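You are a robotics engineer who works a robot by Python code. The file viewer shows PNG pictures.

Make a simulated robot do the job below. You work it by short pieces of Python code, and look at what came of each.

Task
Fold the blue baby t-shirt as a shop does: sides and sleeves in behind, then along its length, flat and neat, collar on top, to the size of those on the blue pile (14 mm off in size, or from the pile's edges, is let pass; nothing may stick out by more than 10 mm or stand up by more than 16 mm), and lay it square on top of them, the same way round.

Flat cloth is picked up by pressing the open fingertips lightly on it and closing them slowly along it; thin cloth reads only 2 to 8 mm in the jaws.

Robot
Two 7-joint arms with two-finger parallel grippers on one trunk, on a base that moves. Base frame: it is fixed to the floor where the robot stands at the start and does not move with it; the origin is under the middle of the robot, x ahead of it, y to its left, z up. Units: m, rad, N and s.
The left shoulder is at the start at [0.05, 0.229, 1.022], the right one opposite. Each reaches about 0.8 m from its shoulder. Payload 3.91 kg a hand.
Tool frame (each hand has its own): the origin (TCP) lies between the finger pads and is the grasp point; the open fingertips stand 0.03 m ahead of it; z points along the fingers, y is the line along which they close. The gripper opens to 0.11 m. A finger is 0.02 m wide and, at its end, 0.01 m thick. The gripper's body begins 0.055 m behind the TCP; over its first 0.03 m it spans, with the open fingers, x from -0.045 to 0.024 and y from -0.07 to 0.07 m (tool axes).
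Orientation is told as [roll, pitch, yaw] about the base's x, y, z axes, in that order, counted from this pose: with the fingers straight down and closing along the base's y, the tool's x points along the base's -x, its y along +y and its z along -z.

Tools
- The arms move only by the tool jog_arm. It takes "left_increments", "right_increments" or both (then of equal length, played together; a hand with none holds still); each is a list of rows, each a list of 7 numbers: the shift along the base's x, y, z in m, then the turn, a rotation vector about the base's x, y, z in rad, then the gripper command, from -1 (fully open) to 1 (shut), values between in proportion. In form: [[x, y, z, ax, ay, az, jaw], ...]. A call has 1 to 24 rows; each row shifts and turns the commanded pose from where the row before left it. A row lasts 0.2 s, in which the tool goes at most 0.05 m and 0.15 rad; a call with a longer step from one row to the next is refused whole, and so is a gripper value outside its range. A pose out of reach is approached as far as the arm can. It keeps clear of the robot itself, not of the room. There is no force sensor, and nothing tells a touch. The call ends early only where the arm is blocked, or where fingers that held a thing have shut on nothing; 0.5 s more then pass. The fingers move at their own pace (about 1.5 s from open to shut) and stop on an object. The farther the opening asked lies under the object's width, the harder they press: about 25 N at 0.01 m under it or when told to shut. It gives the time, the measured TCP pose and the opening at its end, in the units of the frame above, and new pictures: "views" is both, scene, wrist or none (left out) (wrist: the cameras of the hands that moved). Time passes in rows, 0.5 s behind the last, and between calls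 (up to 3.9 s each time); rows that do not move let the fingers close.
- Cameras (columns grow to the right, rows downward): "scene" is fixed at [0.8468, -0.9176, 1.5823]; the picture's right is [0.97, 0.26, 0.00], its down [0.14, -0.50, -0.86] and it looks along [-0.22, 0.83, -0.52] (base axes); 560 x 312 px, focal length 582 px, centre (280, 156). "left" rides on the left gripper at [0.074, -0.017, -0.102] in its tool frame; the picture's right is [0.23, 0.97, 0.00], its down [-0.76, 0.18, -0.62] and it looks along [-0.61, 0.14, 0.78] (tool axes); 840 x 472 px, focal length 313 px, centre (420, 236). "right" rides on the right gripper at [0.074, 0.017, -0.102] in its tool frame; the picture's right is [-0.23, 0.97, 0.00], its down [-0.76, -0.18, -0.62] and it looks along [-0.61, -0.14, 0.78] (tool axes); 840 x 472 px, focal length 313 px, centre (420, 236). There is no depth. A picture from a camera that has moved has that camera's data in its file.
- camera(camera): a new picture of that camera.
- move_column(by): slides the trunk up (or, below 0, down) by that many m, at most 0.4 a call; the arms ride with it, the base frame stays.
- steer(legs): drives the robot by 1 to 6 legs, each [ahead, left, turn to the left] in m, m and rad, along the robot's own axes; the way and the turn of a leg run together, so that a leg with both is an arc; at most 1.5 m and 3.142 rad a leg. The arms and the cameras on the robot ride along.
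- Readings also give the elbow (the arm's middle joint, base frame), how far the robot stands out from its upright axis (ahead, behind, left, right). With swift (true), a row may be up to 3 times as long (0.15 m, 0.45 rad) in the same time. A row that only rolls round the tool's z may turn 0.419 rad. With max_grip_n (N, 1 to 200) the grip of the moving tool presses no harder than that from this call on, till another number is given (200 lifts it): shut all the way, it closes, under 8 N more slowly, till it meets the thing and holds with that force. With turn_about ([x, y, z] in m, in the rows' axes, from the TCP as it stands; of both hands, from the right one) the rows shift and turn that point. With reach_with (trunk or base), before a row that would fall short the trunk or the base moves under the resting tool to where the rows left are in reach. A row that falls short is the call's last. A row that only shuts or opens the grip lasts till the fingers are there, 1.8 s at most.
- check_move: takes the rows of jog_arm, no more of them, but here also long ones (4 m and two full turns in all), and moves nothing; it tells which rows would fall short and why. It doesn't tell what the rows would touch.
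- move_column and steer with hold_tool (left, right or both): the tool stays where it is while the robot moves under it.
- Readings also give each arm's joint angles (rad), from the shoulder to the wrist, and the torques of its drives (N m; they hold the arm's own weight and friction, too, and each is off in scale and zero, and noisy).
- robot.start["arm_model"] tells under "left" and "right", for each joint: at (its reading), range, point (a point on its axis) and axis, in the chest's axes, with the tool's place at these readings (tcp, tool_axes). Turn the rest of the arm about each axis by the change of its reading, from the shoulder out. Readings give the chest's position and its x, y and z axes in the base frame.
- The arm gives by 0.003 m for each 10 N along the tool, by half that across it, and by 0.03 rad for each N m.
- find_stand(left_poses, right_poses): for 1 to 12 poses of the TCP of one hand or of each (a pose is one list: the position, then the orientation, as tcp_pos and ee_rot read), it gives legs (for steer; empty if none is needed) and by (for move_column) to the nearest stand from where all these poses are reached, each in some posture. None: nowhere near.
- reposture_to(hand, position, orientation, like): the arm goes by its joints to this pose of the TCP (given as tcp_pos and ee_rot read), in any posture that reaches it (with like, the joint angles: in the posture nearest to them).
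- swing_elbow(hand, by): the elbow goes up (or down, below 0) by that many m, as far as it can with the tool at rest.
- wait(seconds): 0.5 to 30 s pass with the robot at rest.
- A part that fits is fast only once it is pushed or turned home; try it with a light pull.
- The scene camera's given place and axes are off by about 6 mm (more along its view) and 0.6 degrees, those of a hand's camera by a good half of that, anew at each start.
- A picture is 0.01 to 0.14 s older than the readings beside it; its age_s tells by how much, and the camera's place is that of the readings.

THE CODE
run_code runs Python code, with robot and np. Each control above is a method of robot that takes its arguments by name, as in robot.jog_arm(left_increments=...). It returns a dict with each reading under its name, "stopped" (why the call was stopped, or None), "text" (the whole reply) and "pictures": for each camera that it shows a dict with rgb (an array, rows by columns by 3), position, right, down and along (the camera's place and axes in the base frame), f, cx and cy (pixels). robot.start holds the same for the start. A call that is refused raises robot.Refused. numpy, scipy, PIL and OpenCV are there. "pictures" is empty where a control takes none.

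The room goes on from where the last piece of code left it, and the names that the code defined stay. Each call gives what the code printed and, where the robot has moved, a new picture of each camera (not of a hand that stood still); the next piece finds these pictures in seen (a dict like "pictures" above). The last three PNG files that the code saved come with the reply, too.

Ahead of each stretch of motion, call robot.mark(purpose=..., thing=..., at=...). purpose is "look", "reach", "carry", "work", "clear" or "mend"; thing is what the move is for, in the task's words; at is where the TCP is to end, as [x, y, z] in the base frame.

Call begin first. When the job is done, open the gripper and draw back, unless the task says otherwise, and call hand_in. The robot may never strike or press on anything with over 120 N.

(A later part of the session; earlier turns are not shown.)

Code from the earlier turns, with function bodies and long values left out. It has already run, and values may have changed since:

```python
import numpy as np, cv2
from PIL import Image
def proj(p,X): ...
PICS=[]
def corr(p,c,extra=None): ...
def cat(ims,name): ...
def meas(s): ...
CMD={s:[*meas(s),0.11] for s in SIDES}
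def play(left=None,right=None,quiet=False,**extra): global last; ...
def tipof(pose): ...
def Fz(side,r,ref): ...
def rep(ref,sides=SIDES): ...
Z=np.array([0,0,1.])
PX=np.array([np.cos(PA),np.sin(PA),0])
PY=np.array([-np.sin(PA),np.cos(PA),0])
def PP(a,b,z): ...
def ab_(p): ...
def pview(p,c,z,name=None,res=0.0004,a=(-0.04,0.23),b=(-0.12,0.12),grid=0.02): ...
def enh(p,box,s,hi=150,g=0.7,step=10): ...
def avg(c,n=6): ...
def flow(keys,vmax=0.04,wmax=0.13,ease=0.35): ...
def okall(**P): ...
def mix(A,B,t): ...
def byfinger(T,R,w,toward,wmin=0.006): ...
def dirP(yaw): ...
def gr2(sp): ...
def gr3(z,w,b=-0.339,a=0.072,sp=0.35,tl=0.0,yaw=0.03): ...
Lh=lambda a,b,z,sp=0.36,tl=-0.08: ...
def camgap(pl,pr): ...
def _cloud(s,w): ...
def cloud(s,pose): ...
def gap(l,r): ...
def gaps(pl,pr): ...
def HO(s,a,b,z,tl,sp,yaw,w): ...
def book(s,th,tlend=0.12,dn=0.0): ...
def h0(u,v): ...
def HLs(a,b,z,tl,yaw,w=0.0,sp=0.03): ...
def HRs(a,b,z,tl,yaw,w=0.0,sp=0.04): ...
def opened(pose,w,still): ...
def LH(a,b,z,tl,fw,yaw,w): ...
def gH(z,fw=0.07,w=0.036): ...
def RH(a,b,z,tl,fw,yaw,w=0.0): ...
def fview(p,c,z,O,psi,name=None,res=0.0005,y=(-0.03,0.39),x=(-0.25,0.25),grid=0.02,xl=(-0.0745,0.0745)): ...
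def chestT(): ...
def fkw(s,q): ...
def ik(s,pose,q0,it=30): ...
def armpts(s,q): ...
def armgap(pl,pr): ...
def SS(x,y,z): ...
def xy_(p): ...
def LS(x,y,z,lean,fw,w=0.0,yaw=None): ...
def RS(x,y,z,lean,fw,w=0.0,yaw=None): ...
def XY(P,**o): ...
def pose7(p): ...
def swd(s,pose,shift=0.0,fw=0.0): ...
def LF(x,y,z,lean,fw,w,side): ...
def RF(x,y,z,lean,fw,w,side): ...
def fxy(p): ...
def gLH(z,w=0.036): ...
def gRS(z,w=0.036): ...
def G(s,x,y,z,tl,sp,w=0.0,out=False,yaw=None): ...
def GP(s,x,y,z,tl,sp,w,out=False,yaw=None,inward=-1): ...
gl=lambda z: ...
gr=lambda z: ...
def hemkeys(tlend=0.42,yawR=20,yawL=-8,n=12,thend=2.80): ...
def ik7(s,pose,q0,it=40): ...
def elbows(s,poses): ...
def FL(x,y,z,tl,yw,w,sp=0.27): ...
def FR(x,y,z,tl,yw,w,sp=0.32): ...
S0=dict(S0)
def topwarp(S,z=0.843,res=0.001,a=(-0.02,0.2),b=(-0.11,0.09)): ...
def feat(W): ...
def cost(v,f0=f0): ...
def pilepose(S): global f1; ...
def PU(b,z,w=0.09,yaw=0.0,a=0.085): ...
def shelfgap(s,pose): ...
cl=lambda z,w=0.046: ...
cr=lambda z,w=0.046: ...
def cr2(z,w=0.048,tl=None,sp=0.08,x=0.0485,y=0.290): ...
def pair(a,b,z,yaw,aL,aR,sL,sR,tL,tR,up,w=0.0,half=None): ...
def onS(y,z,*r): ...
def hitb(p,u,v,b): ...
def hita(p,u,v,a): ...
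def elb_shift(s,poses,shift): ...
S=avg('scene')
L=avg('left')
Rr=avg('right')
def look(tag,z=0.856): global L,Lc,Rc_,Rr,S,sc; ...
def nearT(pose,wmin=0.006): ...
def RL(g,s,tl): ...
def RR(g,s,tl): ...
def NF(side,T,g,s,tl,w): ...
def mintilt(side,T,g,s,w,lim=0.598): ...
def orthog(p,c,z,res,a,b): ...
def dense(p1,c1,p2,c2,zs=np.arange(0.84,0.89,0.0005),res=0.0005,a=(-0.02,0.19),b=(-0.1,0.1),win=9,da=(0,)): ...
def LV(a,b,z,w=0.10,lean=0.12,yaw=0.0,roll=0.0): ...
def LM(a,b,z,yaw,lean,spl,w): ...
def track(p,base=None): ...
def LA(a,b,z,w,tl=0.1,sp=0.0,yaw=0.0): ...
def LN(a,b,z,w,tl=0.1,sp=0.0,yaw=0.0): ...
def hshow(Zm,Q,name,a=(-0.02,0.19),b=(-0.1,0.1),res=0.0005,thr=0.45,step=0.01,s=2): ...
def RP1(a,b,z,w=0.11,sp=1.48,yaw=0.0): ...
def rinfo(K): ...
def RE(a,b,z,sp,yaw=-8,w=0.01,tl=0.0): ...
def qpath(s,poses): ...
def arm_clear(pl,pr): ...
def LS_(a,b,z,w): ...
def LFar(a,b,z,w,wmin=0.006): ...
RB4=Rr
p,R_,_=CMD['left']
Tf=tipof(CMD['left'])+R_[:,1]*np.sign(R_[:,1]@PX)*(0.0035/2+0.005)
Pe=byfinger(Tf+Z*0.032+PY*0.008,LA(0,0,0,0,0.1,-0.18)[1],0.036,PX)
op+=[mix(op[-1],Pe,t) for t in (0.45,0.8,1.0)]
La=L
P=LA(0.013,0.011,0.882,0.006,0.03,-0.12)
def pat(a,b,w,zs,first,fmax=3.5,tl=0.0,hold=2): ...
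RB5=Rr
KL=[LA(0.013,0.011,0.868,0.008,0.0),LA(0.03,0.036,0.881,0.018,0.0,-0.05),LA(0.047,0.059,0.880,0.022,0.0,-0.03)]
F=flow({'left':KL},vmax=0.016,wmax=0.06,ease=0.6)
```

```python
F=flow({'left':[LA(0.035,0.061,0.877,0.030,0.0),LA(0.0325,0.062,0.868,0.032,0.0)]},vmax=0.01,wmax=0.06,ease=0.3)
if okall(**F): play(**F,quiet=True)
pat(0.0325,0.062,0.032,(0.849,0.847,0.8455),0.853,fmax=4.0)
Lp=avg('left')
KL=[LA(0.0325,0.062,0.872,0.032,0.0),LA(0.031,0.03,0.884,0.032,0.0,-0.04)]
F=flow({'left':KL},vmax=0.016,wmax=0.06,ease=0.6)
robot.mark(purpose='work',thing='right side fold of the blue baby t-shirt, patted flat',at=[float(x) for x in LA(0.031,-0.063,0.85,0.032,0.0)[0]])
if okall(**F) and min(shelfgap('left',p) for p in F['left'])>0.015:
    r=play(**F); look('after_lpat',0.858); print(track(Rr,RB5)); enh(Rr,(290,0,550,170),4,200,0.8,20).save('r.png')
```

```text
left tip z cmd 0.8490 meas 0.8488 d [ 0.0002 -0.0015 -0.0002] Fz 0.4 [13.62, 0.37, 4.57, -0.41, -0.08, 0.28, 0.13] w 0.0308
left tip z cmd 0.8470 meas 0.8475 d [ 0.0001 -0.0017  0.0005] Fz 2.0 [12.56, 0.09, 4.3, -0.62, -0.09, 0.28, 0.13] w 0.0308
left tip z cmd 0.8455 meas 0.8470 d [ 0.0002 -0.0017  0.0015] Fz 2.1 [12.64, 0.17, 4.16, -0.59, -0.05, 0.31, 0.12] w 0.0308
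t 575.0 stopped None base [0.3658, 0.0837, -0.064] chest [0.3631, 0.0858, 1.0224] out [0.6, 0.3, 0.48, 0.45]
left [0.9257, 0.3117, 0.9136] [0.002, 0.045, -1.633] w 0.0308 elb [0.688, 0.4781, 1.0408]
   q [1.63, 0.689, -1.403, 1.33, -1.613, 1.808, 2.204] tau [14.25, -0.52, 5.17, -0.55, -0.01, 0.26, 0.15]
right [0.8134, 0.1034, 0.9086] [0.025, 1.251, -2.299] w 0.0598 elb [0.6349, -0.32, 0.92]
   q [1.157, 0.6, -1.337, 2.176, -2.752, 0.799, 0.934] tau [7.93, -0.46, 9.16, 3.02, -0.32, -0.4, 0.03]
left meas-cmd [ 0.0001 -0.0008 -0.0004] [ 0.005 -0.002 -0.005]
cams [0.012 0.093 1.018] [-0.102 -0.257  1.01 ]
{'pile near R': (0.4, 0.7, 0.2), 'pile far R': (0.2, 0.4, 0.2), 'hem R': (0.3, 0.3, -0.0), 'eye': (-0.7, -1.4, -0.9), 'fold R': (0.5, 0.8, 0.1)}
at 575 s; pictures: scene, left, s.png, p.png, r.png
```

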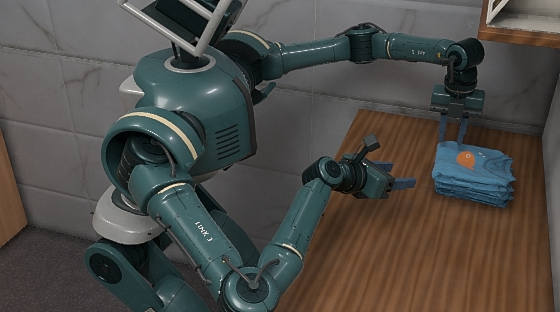

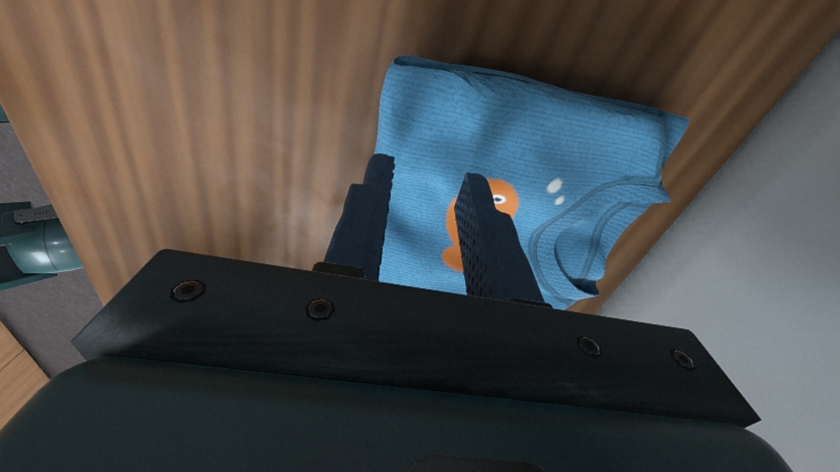

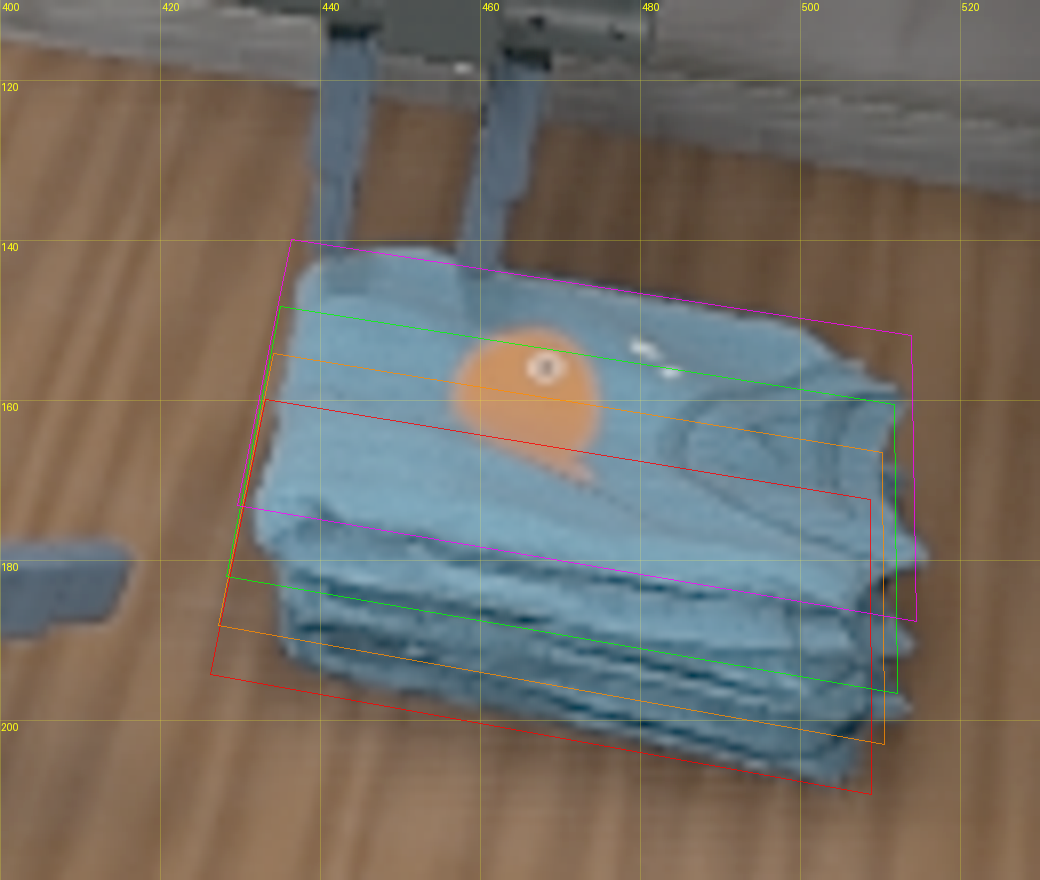

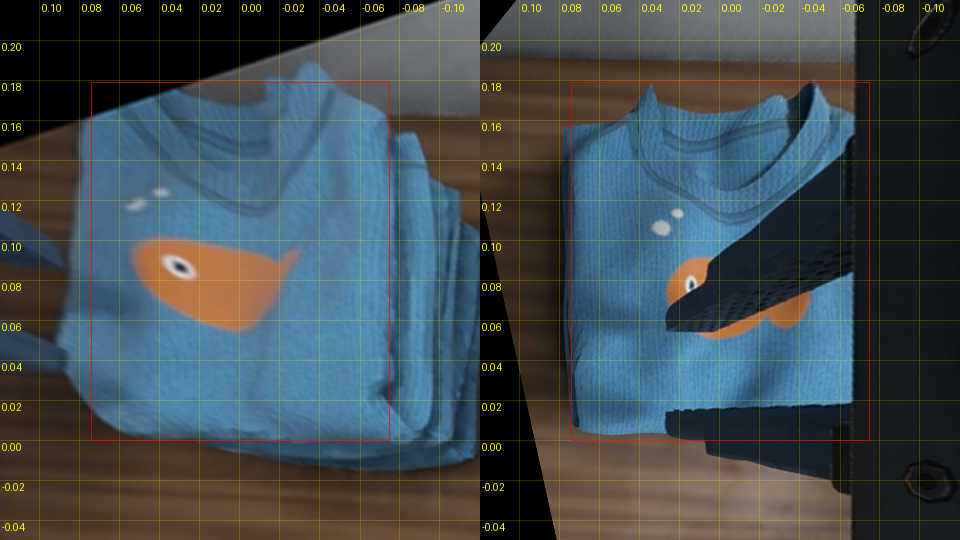

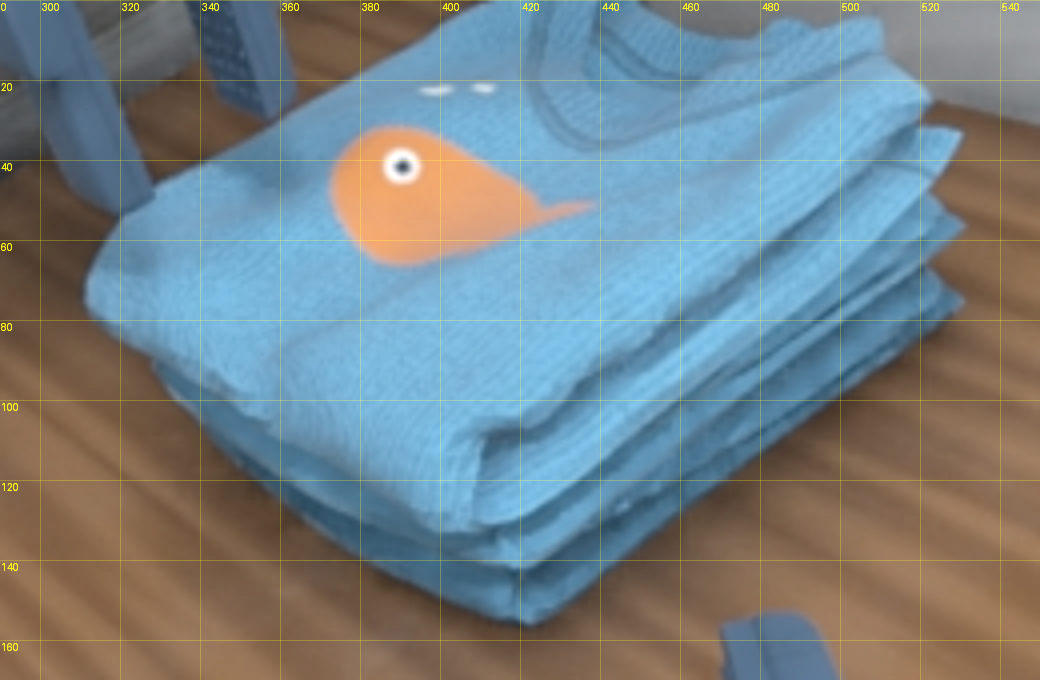

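```python
La=L
F=flow({'left':[LA(0.031,-0.012,0.885,0.032,0.0,-0.02)]},vmax=0.018,wmax=0.06,ease=0.5)
F2=flow({'left':[LA(0.031,-0.012,0.885,0.032,0.0,-0.02),LA(0.031,-0.060,0.883,0.032,0.0)]},vmax=0.018,wmax=0.06,ease=0.5)
print(min(gap(p,CMD['right']) for p in F2['left']),min(shelfgap('left',p) for p in F2['left']),armgap(F2['left'],[CMD['right']]*len(F2['left']))[0].min())
if okall(**F2) and min(gap(p,CMD['right']) for p in F2['left'])>0.03:
    play(**F,quiet=True); Lb=avg('left')
    F=flow({'left':[LA(0.031,-0.060,0.883,0.032,0.0)]},vmax=0.018,wmax=0.06,ease=0.5)
    r=play(**F,quiet=True); look('hover_rridge',0.858)
    Z1,Q1=dense(La,'left',Lb,'left',a=(-0.01,0.2),da=(-0.0005,0,0.0005),win=6);hshow(Z1,Q1,'h1.png',a=(-0.01,0.2))
    Z2,Q2=dense(Lb,'left',L,'left',a=(-0.01,0.2),da=(-0.0005,0,0.0005),win=6);hshow(Z2,Q2,'h2.png',a=(-0.01,0.2))
    cat([pview(Lb,'left',0.855,None,res=0.0004,a=(-0.02,0.2),b=(-0.11,0.1)),pview(L,'left',0.855,None,res=0.0004,a=(-0.02,0.2),b=(-0.11,0.1))],'p.png')
```

```text
0.07554781444453253 0.025909156680673284 0.222
cams [0.013 0.008 1.015] [-0.102 -0.257  1.011]
at 577 s; pictures: scene, left, h1.png, h2.png, p.png
```

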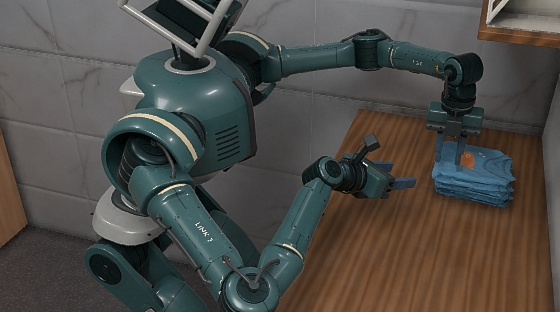

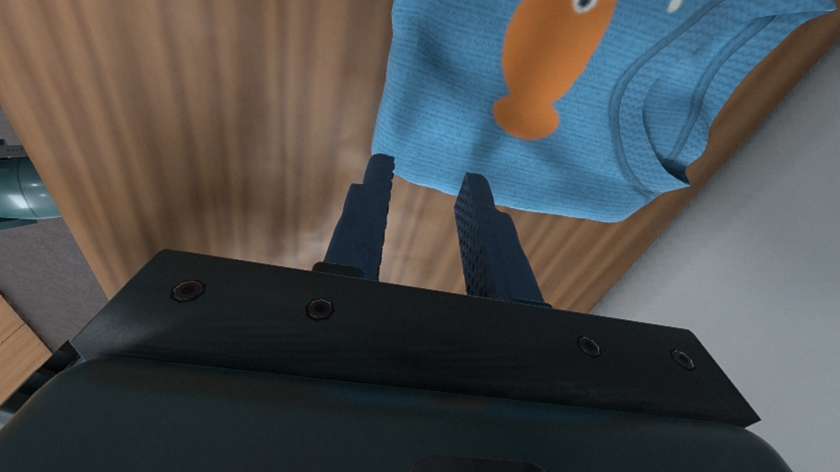

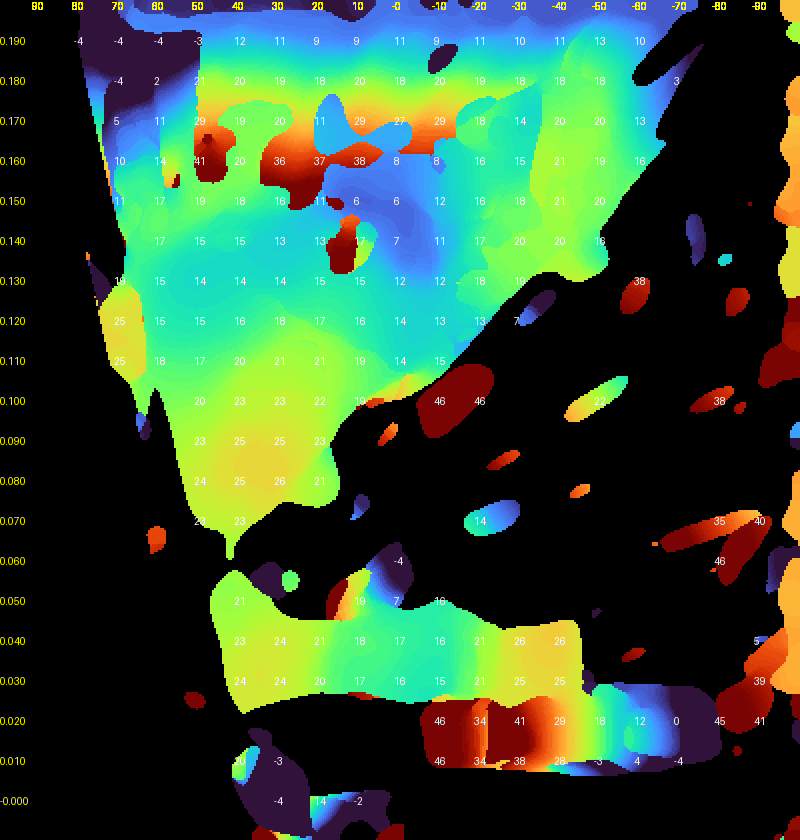

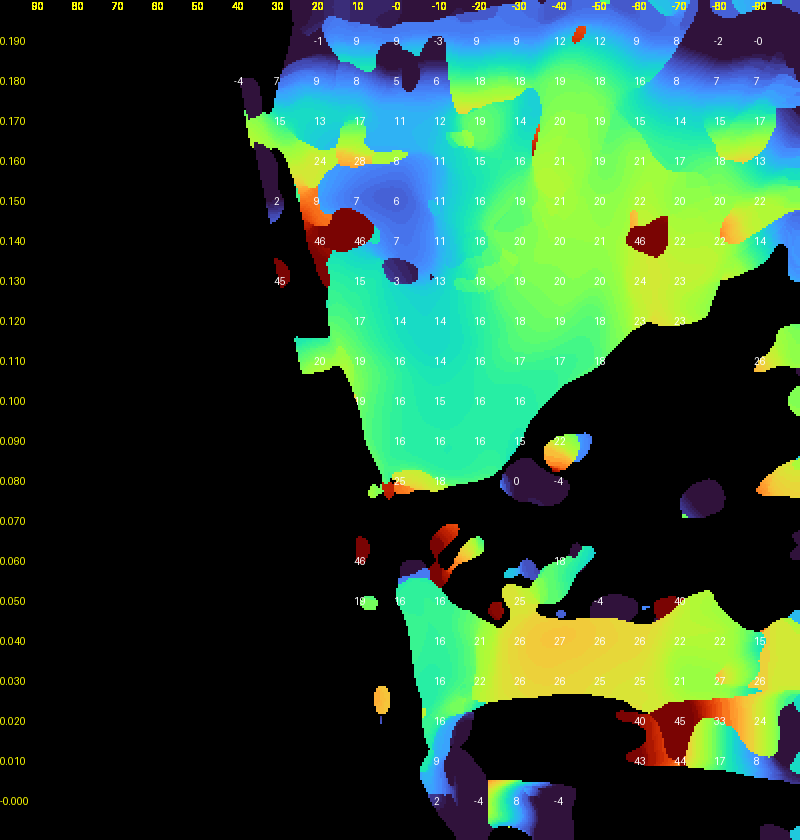

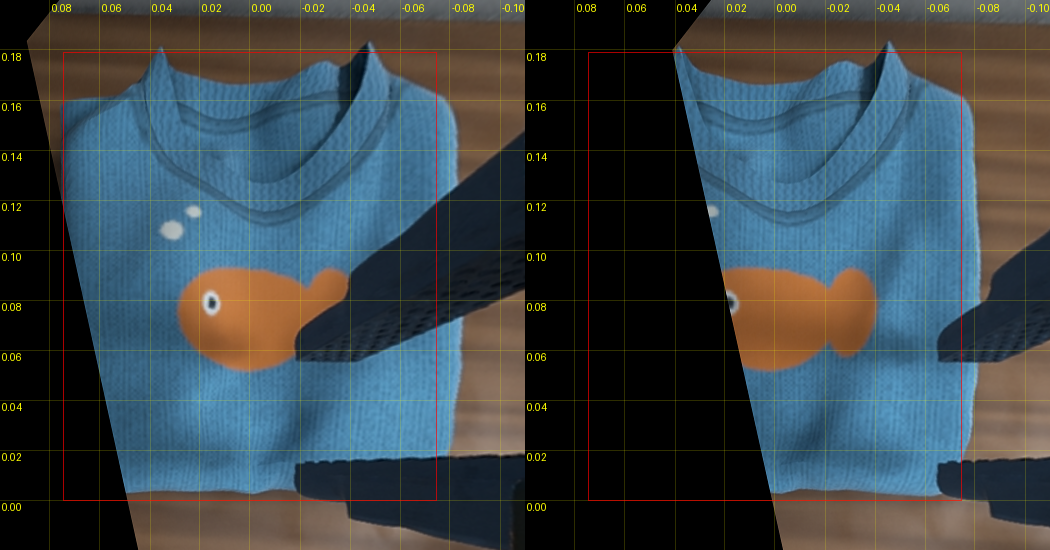

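```python
D=dict(PICS)
cat([pview(D['over_sh']['right'],'right',0.847,None,res=0.0003,a=(-0.02,0.2),b=(-0.12,-0.04),grid=0.01),pview(Rr,'right',0.847,None,res=0.0003,a=(-0.02,0.2),b=(-0.12,-0.04),grid=0.01),
     pview(D['sh4']['right'],'right',0.847,None,res=0.0003,a=(-0.02,0.2),b=(-0.12,-0.04),grid=0.01),pview(S,'scene',0.847,None,res=0.0003,a=(-0.02,0.2),b=(-0.12,-0.04),grid=0.01),pview(D['over_sh']['scene'],'scene',0.847,None,res=0.0003,a=(-0.02,0.2),b=(-0.12,-0.04),grid=0.01)],'p.png')
im=Image.open('p.png');a=np.asarray(im).astype(float);Image.fromarray((255*np.clip(a/190,0,1)**0.8).astype(np.uint8)).save('p.png')
```

```text
at 577 s; pictures: p.png
```

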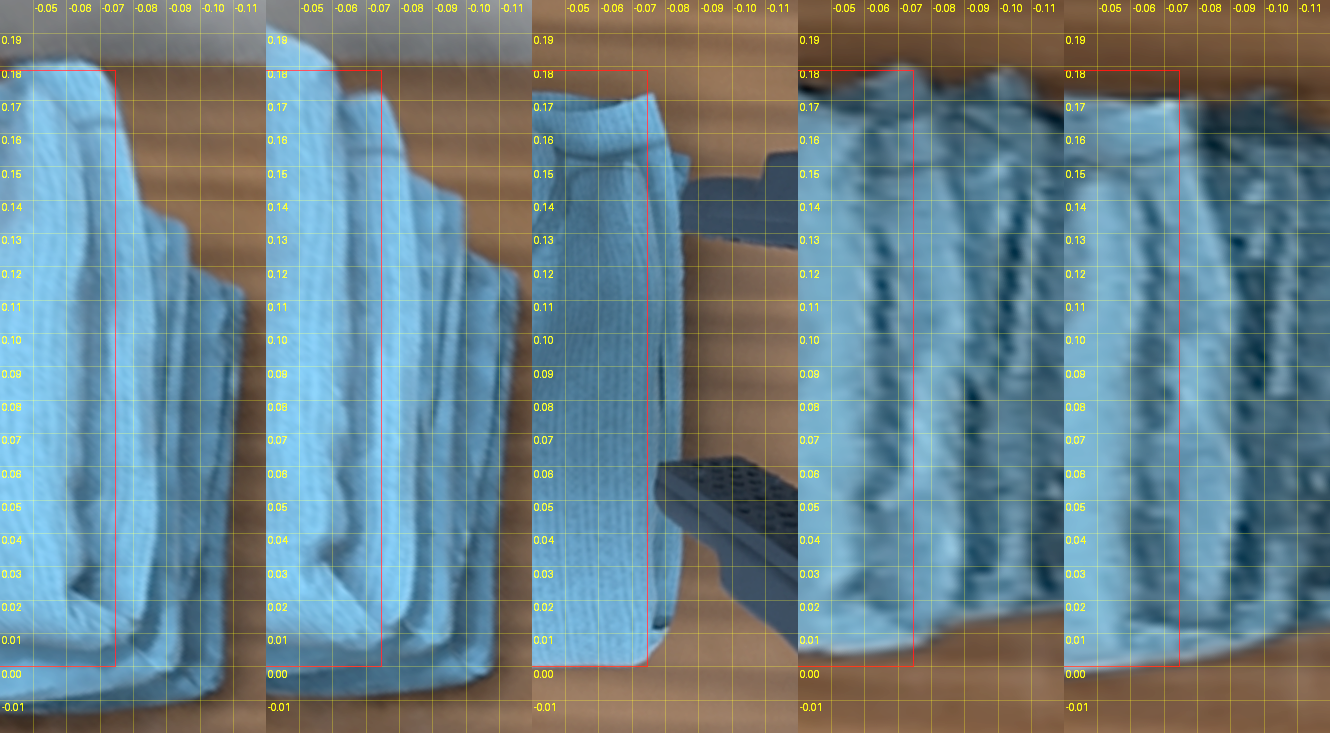

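```python
robot.mark(purpose='work',thing='fold of the blue baby t-shirt, right part, patted flat',at=[float(x) for x in LA(0.031,-0.041,0.847,0.032,0.0)[0]])
F=flow({'left':[LA(0.031,-0.045,0.877,0.032,0.0),LA(0.031,-0.041,0.868,0.032,0.0)]},vmax=0.012,wmax=0.06,ease=0.3)
if okall(**F): play(**F,quiet=True)
pat(0.031,-0.041,0.032,(0.8485,0.8465,0.845),0.852,fmax=4.0)
_=avg('left')
KL=[LA(0.031,-0.041,0.872,0.032,0.0),LA(0.012,-0.035,0.886,0.04,0.04)]
F=flow({'left':KL},vmax=0.016,wmax=0.06,ease=0.6)
robot.mark(purpose='clear',thing='folded blue baby t-shirt on the blue pile',at=[float(x) for x in LA(-0.06,0.02,0.93,0.08,0.0)[0]])
if okall(**F) and min(shelfgap('left',p) for p in F['left'])>0.015:
    r=play(**F); look('after_rpat',0.858); print(track(Rr,RB5)); enh(Rr,(290,0,550,170),4,200,0.8,20).save('r.png')
```

```text
left tip z cmd 0.8485 meas 0.8487 d [ 0.0006 -0.0014  0.0002] Fz 1.0 [13.84, 0.16, 4.56, -0.71, -0.08, 0.18, 0.13] w 0.0308
left tip z cmd 0.8465 meas 0.8479 d [ 0.0001 -0.0014  0.0014] Fz 2.0 [13.24, -0.08, 4.29, -0.67, -0.02, 0.13, 0.14] w 0.0308
t 580.9 stopped None base [0.3658, 0.0837, -0.064] chest [0.363, 0.0854, 1.0199] out [0.58, 0.3, 0.47, 0.45]
left [0.9014, 0.249, 0.9154] [0.037, 0.005, -1.634] w 0.0403 elb [0.696, 0.4649, 1.0421]
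   q [1.644, 0.642, -1.408, 1.47, -1.564, 1.761, 2.398] tau [14.6, -0.32, 5.24, -1.31, -0.1, 0.35, 0.11]
right [0.8136, 0.1031, 0.9088] [0.023, 1.251, -2.299] w 0.0598 elb [0.6361, -0.3201, 0.9192]
   q [1.166, 0.6, -1.335, 2.178, -2.744, 0.803, 0.934] tau [8.02, -0.07, 8.98, 2.82, -0.37, -0.32, 0.01]
left meas-cmd [-0.0004 -0.0009 -0.0006] [ 0.005  0.003 -0.006]
cams [-0.012  0.034  1.016] [-0.102 -0.257  1.01 ]
{'pile near R': (0.3, 0.6, 0.3), 'pile far R': (-0.2, 0.2, 0.5), 'hem R': (-0.2, -0.0, 0.3), 'eye': (8.1, 15.9, 9.9), 'fold R': (-0.6, 0.3, 1.5)}
at 581 s; pictures: scene, left, s.png, p.png, r.png
```

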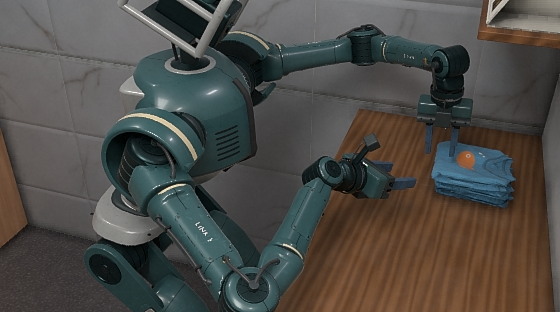

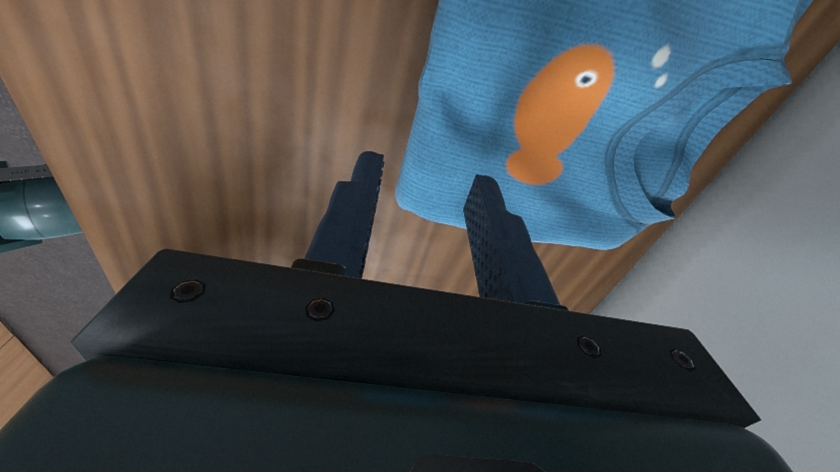

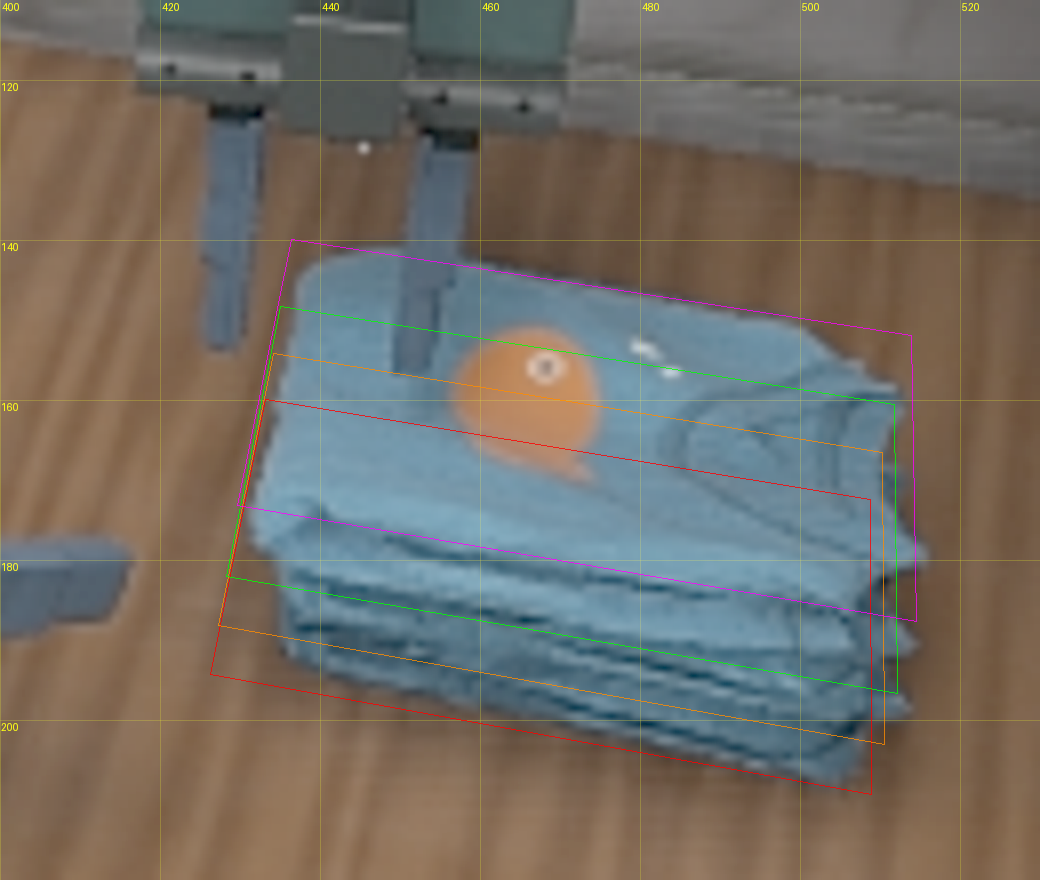

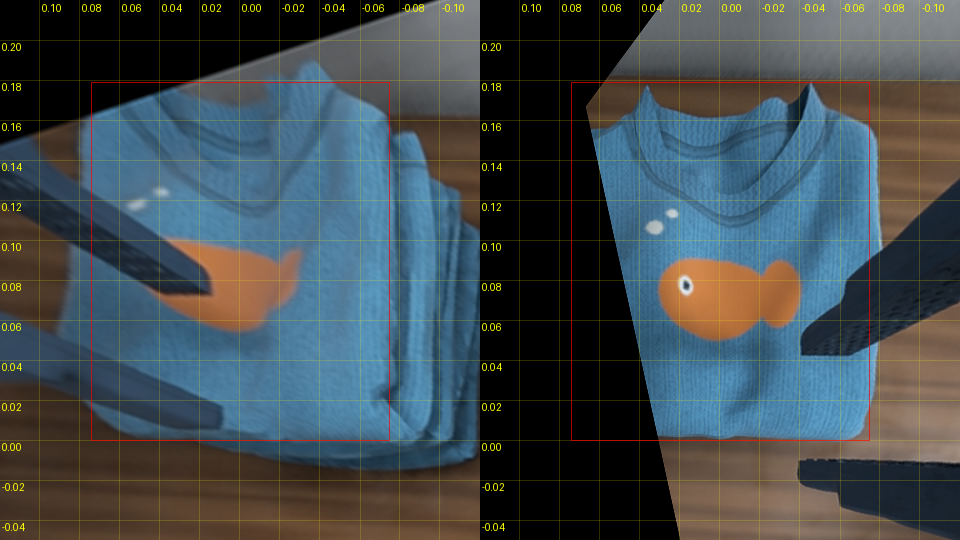

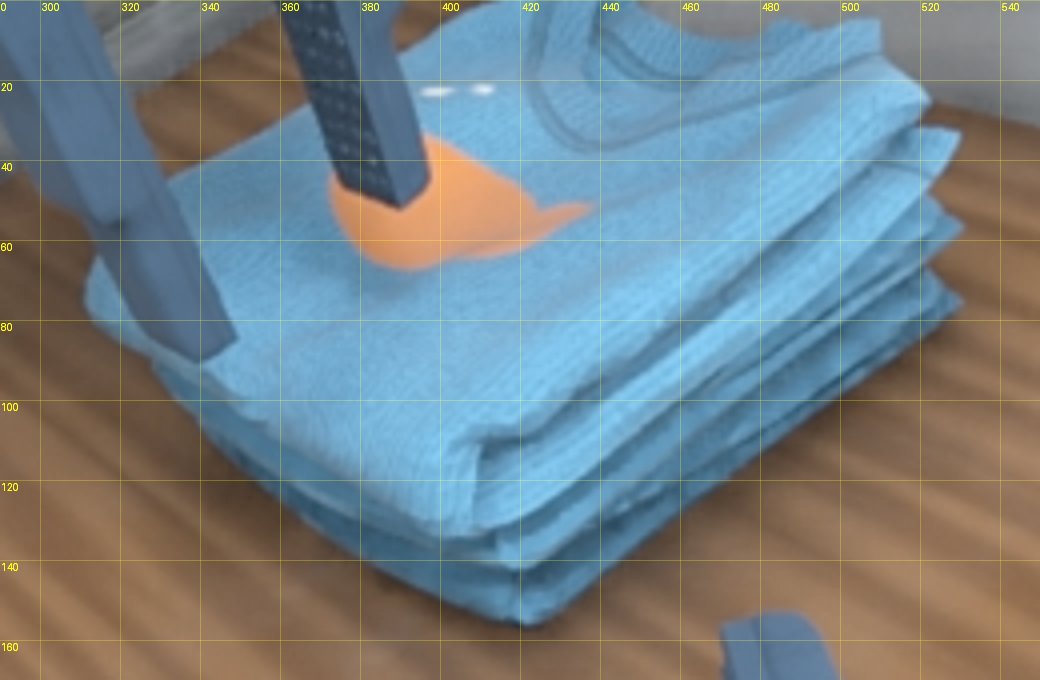

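```python
for K in ([LA(-0.02,-0.02,0.892,0.06,0.08,-0.15),LA(-0.045,0.0,0.90,0.08,0.1,-0.25)],[LA(-0.02,-0.02,0.892,0.06,0.05,-0.2),LA(-0.06,0.01,0.91,0.08,0.05,-0.35)]):
    F=flow({'left':K},vmax=0.02,wmax=0.08,ease=0.5)
    print(okall(**F),elbows('left',F['left'])[[len(F['left'])//2,-1]],min(shelfgap('left',p) for p in F['left']),min(gap(p,CMD['right']) for p in F['left']),armgap(F['left'],[CMD['right']]*len(F['left']))[0].min())
    for P in K:
        cam=dict(L);pos=P[0]+P[1]@np.array([0.074,-0.017,-0.102]);cam.update(position=pos,right=P[1]@np.array([0.23,0.97,0]),down=P[1]@np.array([-0.76,0.18,-0.62]),along=P[1]@np.array([-0.61,0.14,0.78]))
        print(proj(cam,np.array([PP(0,0.077,0.855),PP(0,-0.08,0.855),PP(0.18,0.075,0.855),PP(0.18,-0.08,0.855)])).round())
```

```text
True [[-0.223  0.187  1.055  2.562  1.727]
 [-0.228  0.193  1.058  2.587  1.782]] 0.022031967454869537 0.07686645664889531 0.219
[[503. -36.]
 [421. 253.]
 [791.  70.]
 [636. 282.]]
[[517.  44.]
 [444. 284.]
 [752. 122.]
 [638. 305.]]
True [[-0.215  0.176  1.059  2.559  1.687]
 [-0.225  0.188  1.066  2.603  1.789]] 0.023058590115395905 0.07378719520851379 0.215
[[501. -28.]
 [423. 259.]
 [792.  76.]
 [644. 292.]]
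[[526.  85.]
 [460. 304.]
 [749. 151.]
 [654. 330.]]
at 581 s; pictures: scene
```

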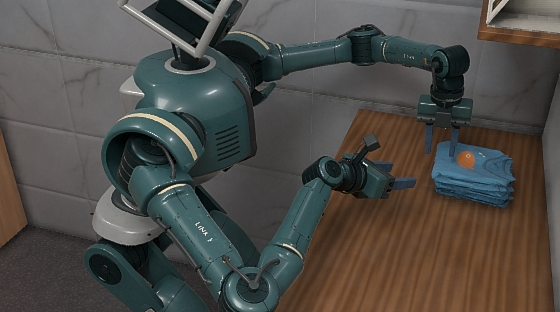

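```python
La=L
F=flow({'left':[LA(-0.03,-0.018,0.893,0.075,0.08,-0.15)]},vmax=0.02,wmax=0.08,ease=0.4)
if okall(**F):
    play(**F,quiet=True); Lb=avg('left',10)
    F=flow({'left':[LA(-0.055,-0.005,0.90,0.11,0.1,-0.24)]},vmax=0.02,wmax=0.08,ease=0.4)
    if okall(**F):
        r=play(**F); look('final1',0.858); L=avg('left',10)
        Z1,Q1=dense(La,'left',Lb,'left',a=(-0.01,0.2),da=(-0.0005,0,0.0005),win=6);hshow(Z1,Q1,'h1.png',a=(-0.01,0.2))
        Z2,Q2=dense(Lb,'left',L,'left',a=(-0.01,0.2),da=(-0.0005,0,0.0005),win=6);hshow(Z2,Q2,'h2.png',a=(-0.01,0.2))
        cat([pview(Lb,'left',0.857,None,res=0.0004,a=(-0.02,0.2),b=(-0.11,0.1)),pview(L,'left',0.857,None,res=0.0004,a=(-0.02,0.2),b=(-0.11,0.1))],'p.png')
```

```text
t 582.8 stopped None base [0.3658, 0.0837, -0.064] chest [0.3632, 0.0854, 1.022] out [0.53, 0.3, 0.49, 0.45]
left [0.8351, 0.2758, 0.9279] [0.096, 0.244, -1.611] w 0.1099 elb [0.6691, 0.4929, 1.0911]
   q [1.871, 0.747, -1.667, 1.819, -1.536, 1.791, 2.618] tau [12.1, -1.35, 5.34, -2.54, -0.18, 0.54, 0.06]
right [0.8136, 0.1031, 0.9087] [0.023, 1.251, -2.299] w 0.0598 elb [0.6348, -0.32, 0.9199]
   q [1.159, 0.6, -1.337, 2.176, -2.751, 0.799, 0.934] tau [7.84, -0.18, 8.82, 2.78, -0.38, -0.41, 0.01]
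left meas-cmd [ 0.0006 -0.0009 -0.0011] [ 0.005  0.007 -0.005]
cams [-0.087  0.03   1.041] [-0.102 -0.257  1.01 ]
at 583 s; pictures: scene, left, h1.png, h2.png, p.png
```

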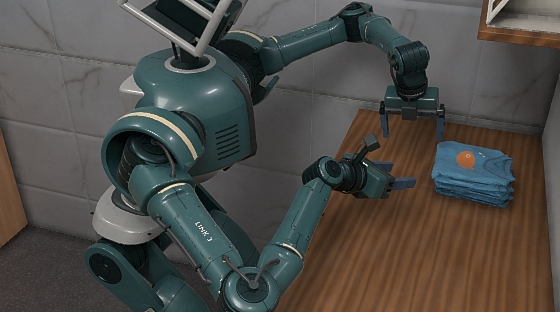

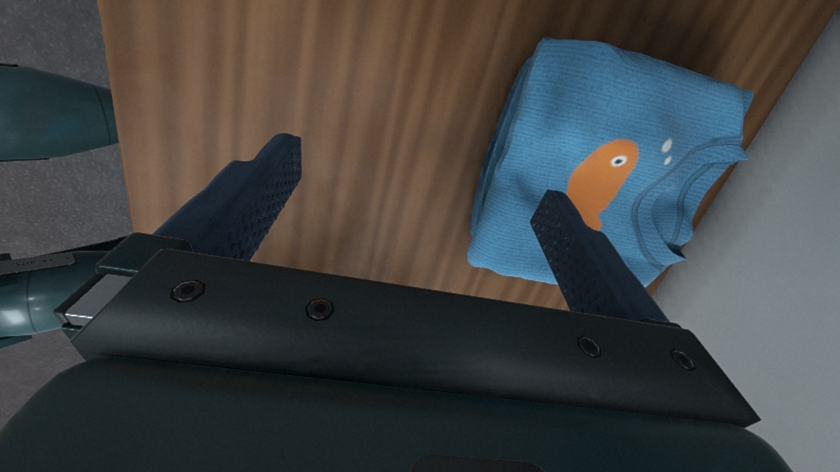

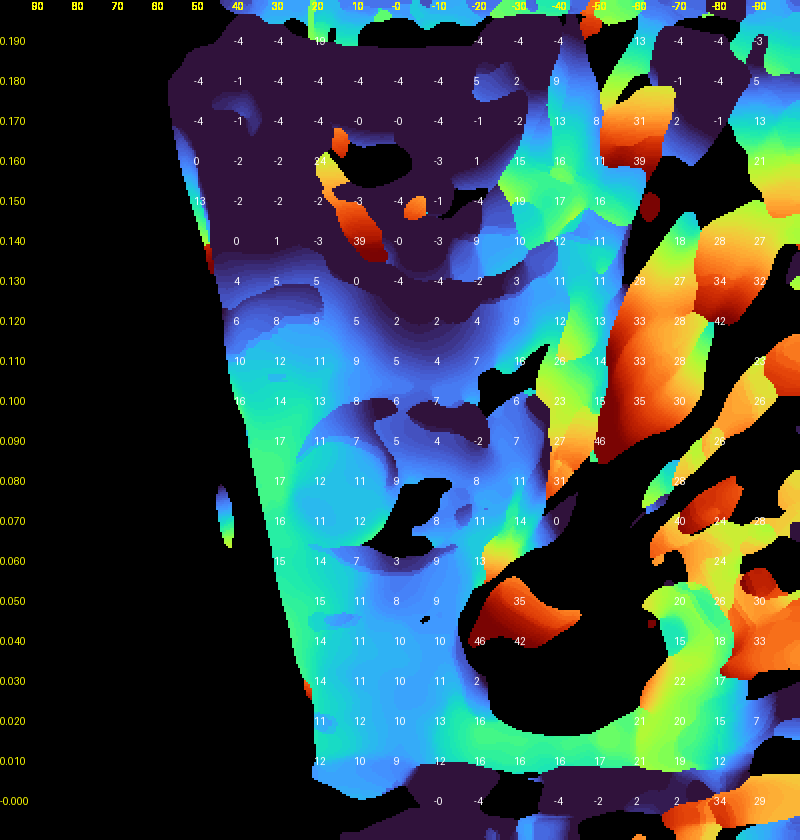

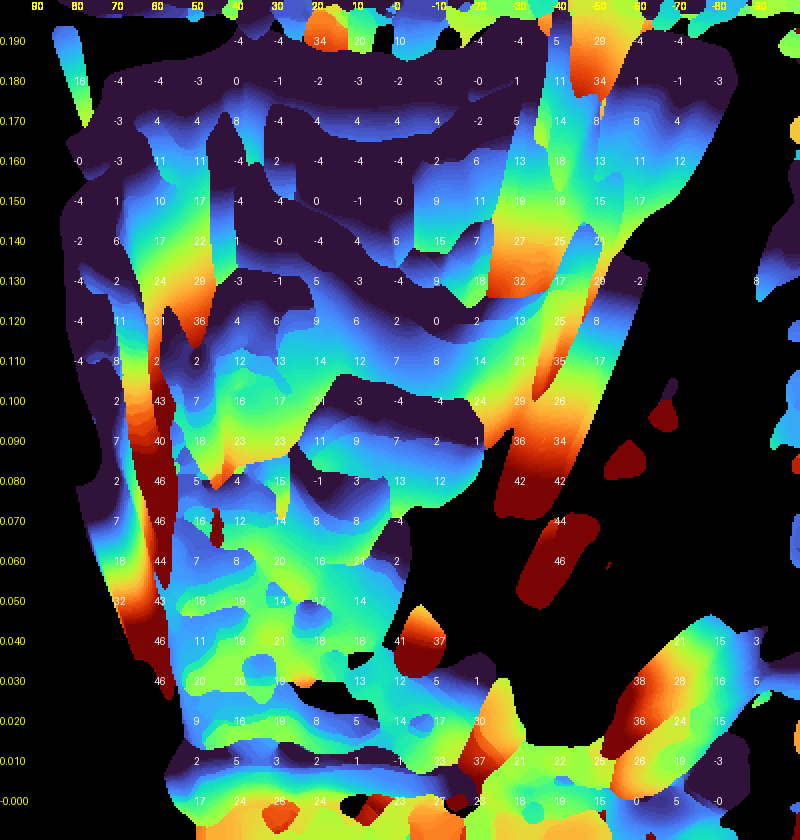

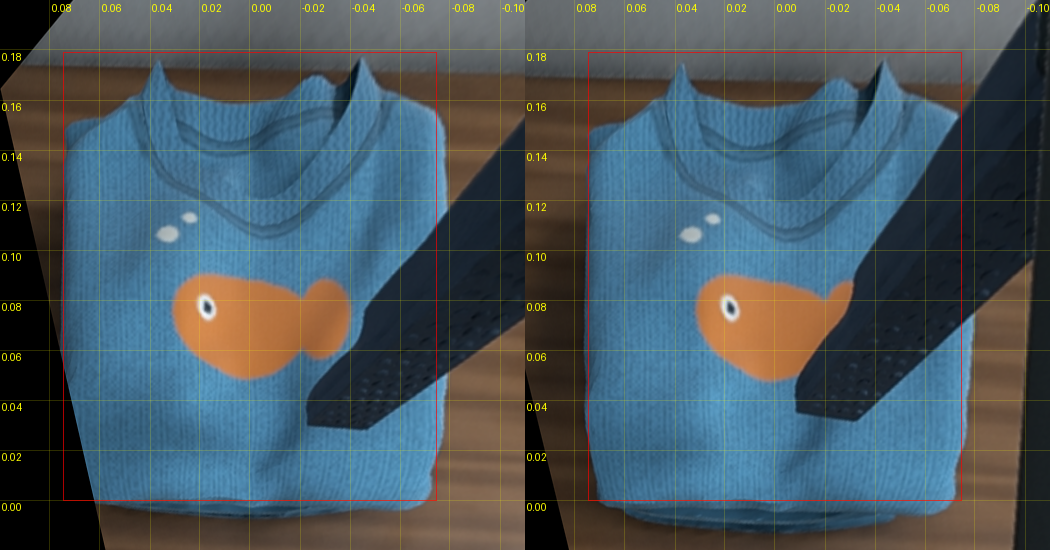

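```python
S=avg('scene',12);sc=corr(S,'scene');Rr=avg('right',10);Rc_=corr(Rr,'right');Lc=corr(L,'left')
def up(p,box,s,hi=190):
    im=Image.fromarray(p['rgb'][box[1]:box[3],box[0]:box[2]]).resize(((box[2]-box[0])*s,(box[3]-box[1])*s),Image.LANCZOS);a=np.asarray(im).astype(float);return Image.fromarray((255*np.clip(a/hi,0,1)**0.85).astype(np.uint8))
cat([enh(S0,(415,130,525,215),6,190,0.85,10),enh(S,(415,130,525,215),6,190,0.85,10)],'s.png')
enh(L,(450,20,780,300),4,170,0.8,20).save('l.png'); enh(Rr,(290,0,550,170),5,200,0.8,10).save('r.png')
```

```text
at 583 s; pictures: s.png, l.png, r.png
```

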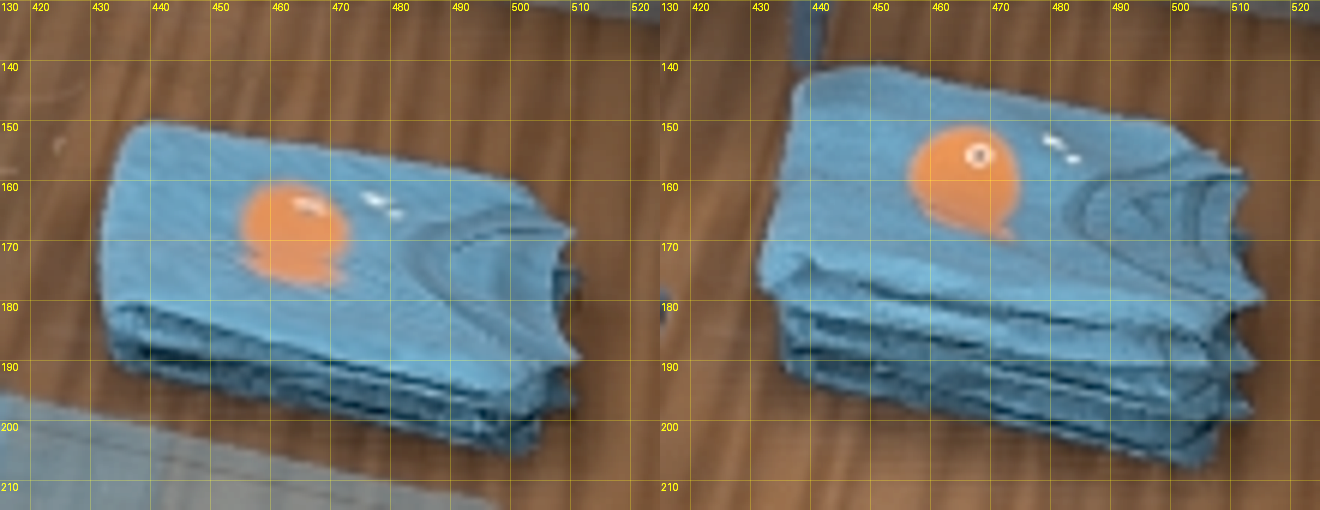

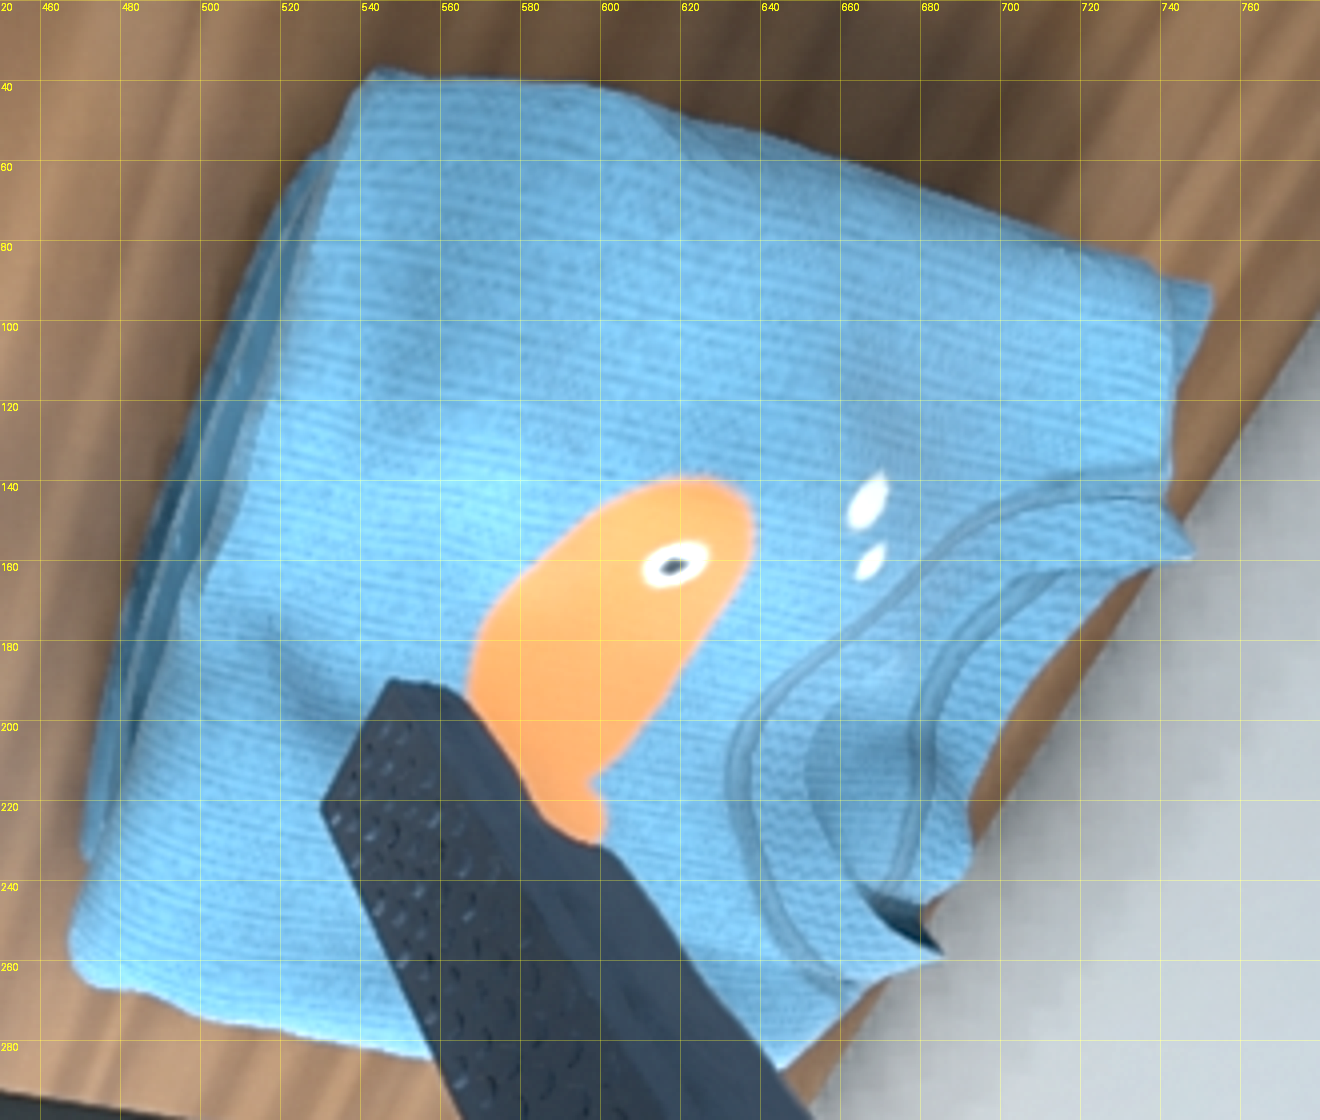

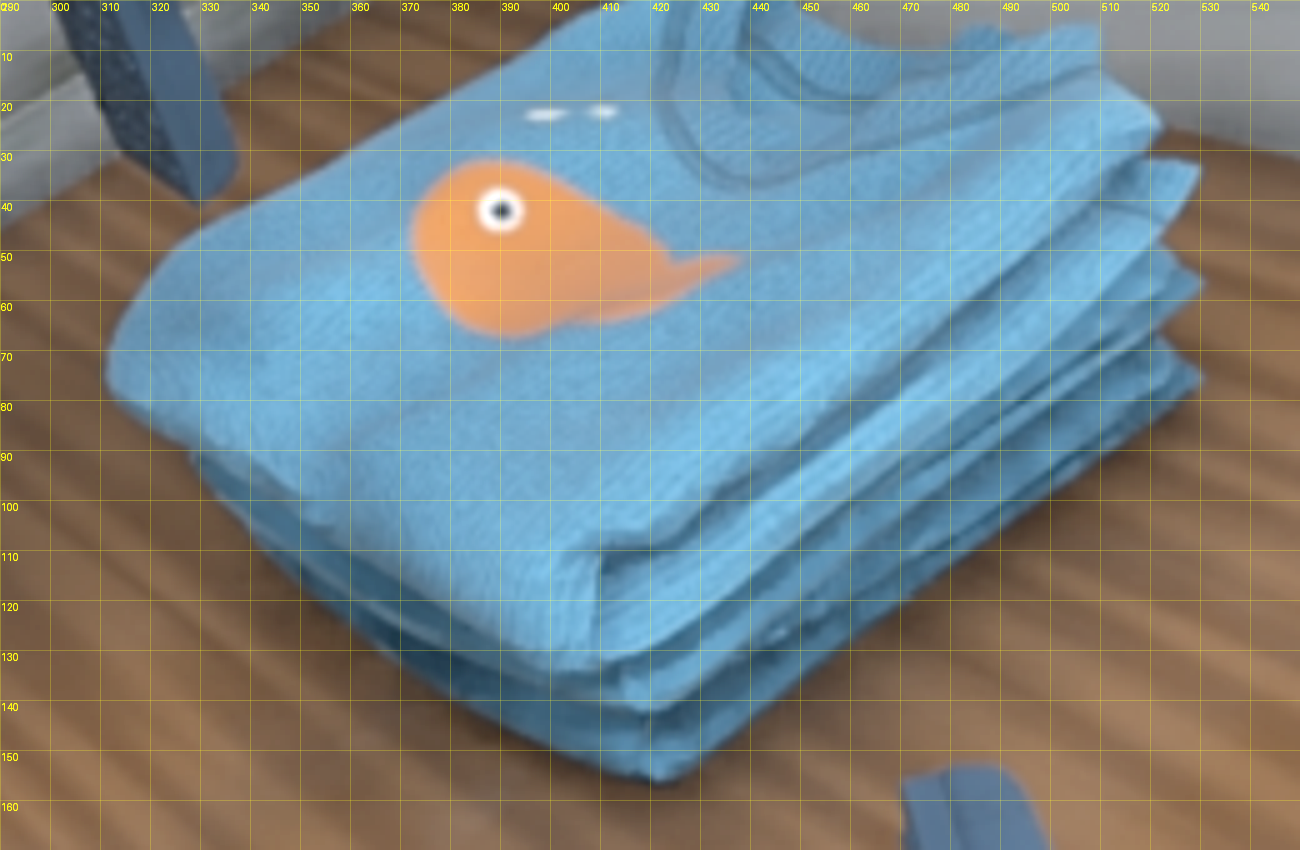

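```python
r = robot.camera(camera='scene')
print(r['text'][:2500])
from PIL import Image
im = Image.fromarray(r['pictures']['scene']['rgb'])
im.resize((im.width*2, im.height*2), Image.LANCZOS).save('/tmp/scene_before_back.png')
try:
    print(last['text'][:3000])
except Exception as e:
    print('last', e, type(last))
```

```text
taken
t: 582.8
left_tcp_pos: [0.8351, 0.2758, 0.9279]
left_ee_rot: [0.096, 0.244, -1.611]
left_width: 0.1099
left_joint angles: [1.871, 0.747, -1.667, 1.819, -1.536, 1.791, 2.618]
left_joint torques: [12.1, -1.35, 5.34, -2.54, -0.18, 0.54, 0.06]
left_elbow: [0.6691, 0.4929, 1.0911]
right_tcp_pos: [0.8136, 0.1031, 0.9087]
right_ee_rot: [0.023, 1.251, -2.299]
right_width: 0.0598
right_joint angles: [1.159, 0.6, -1.337, 2.176, -2.751, 0.799, 0.934]
right_joint torques: [7.84, -0.18, 8.82, 2.78, -0.38, -0.41, 0.01]
right_elbow: [0.6348, -0.32, 0.9199]
left joints allow a turn about the tool's z of: [5.585, -0.349]
trunk travel left (down, up): [-0.241, 0.262]
robot x, y, heading: [0.3658, 0.0837, -0.064]
stands out: [0.53, 0.3, 0.49, 0.45]
chest position: [0.3632, 0.0854, 1.022]
chest axes: [[0.9982, -0.0604, -0.0001], [0.0604, 0.9982, 0.0001], [0.0001, -0.0001, 1.0]]
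at 583 s; pictures: scene_before_back.png
```

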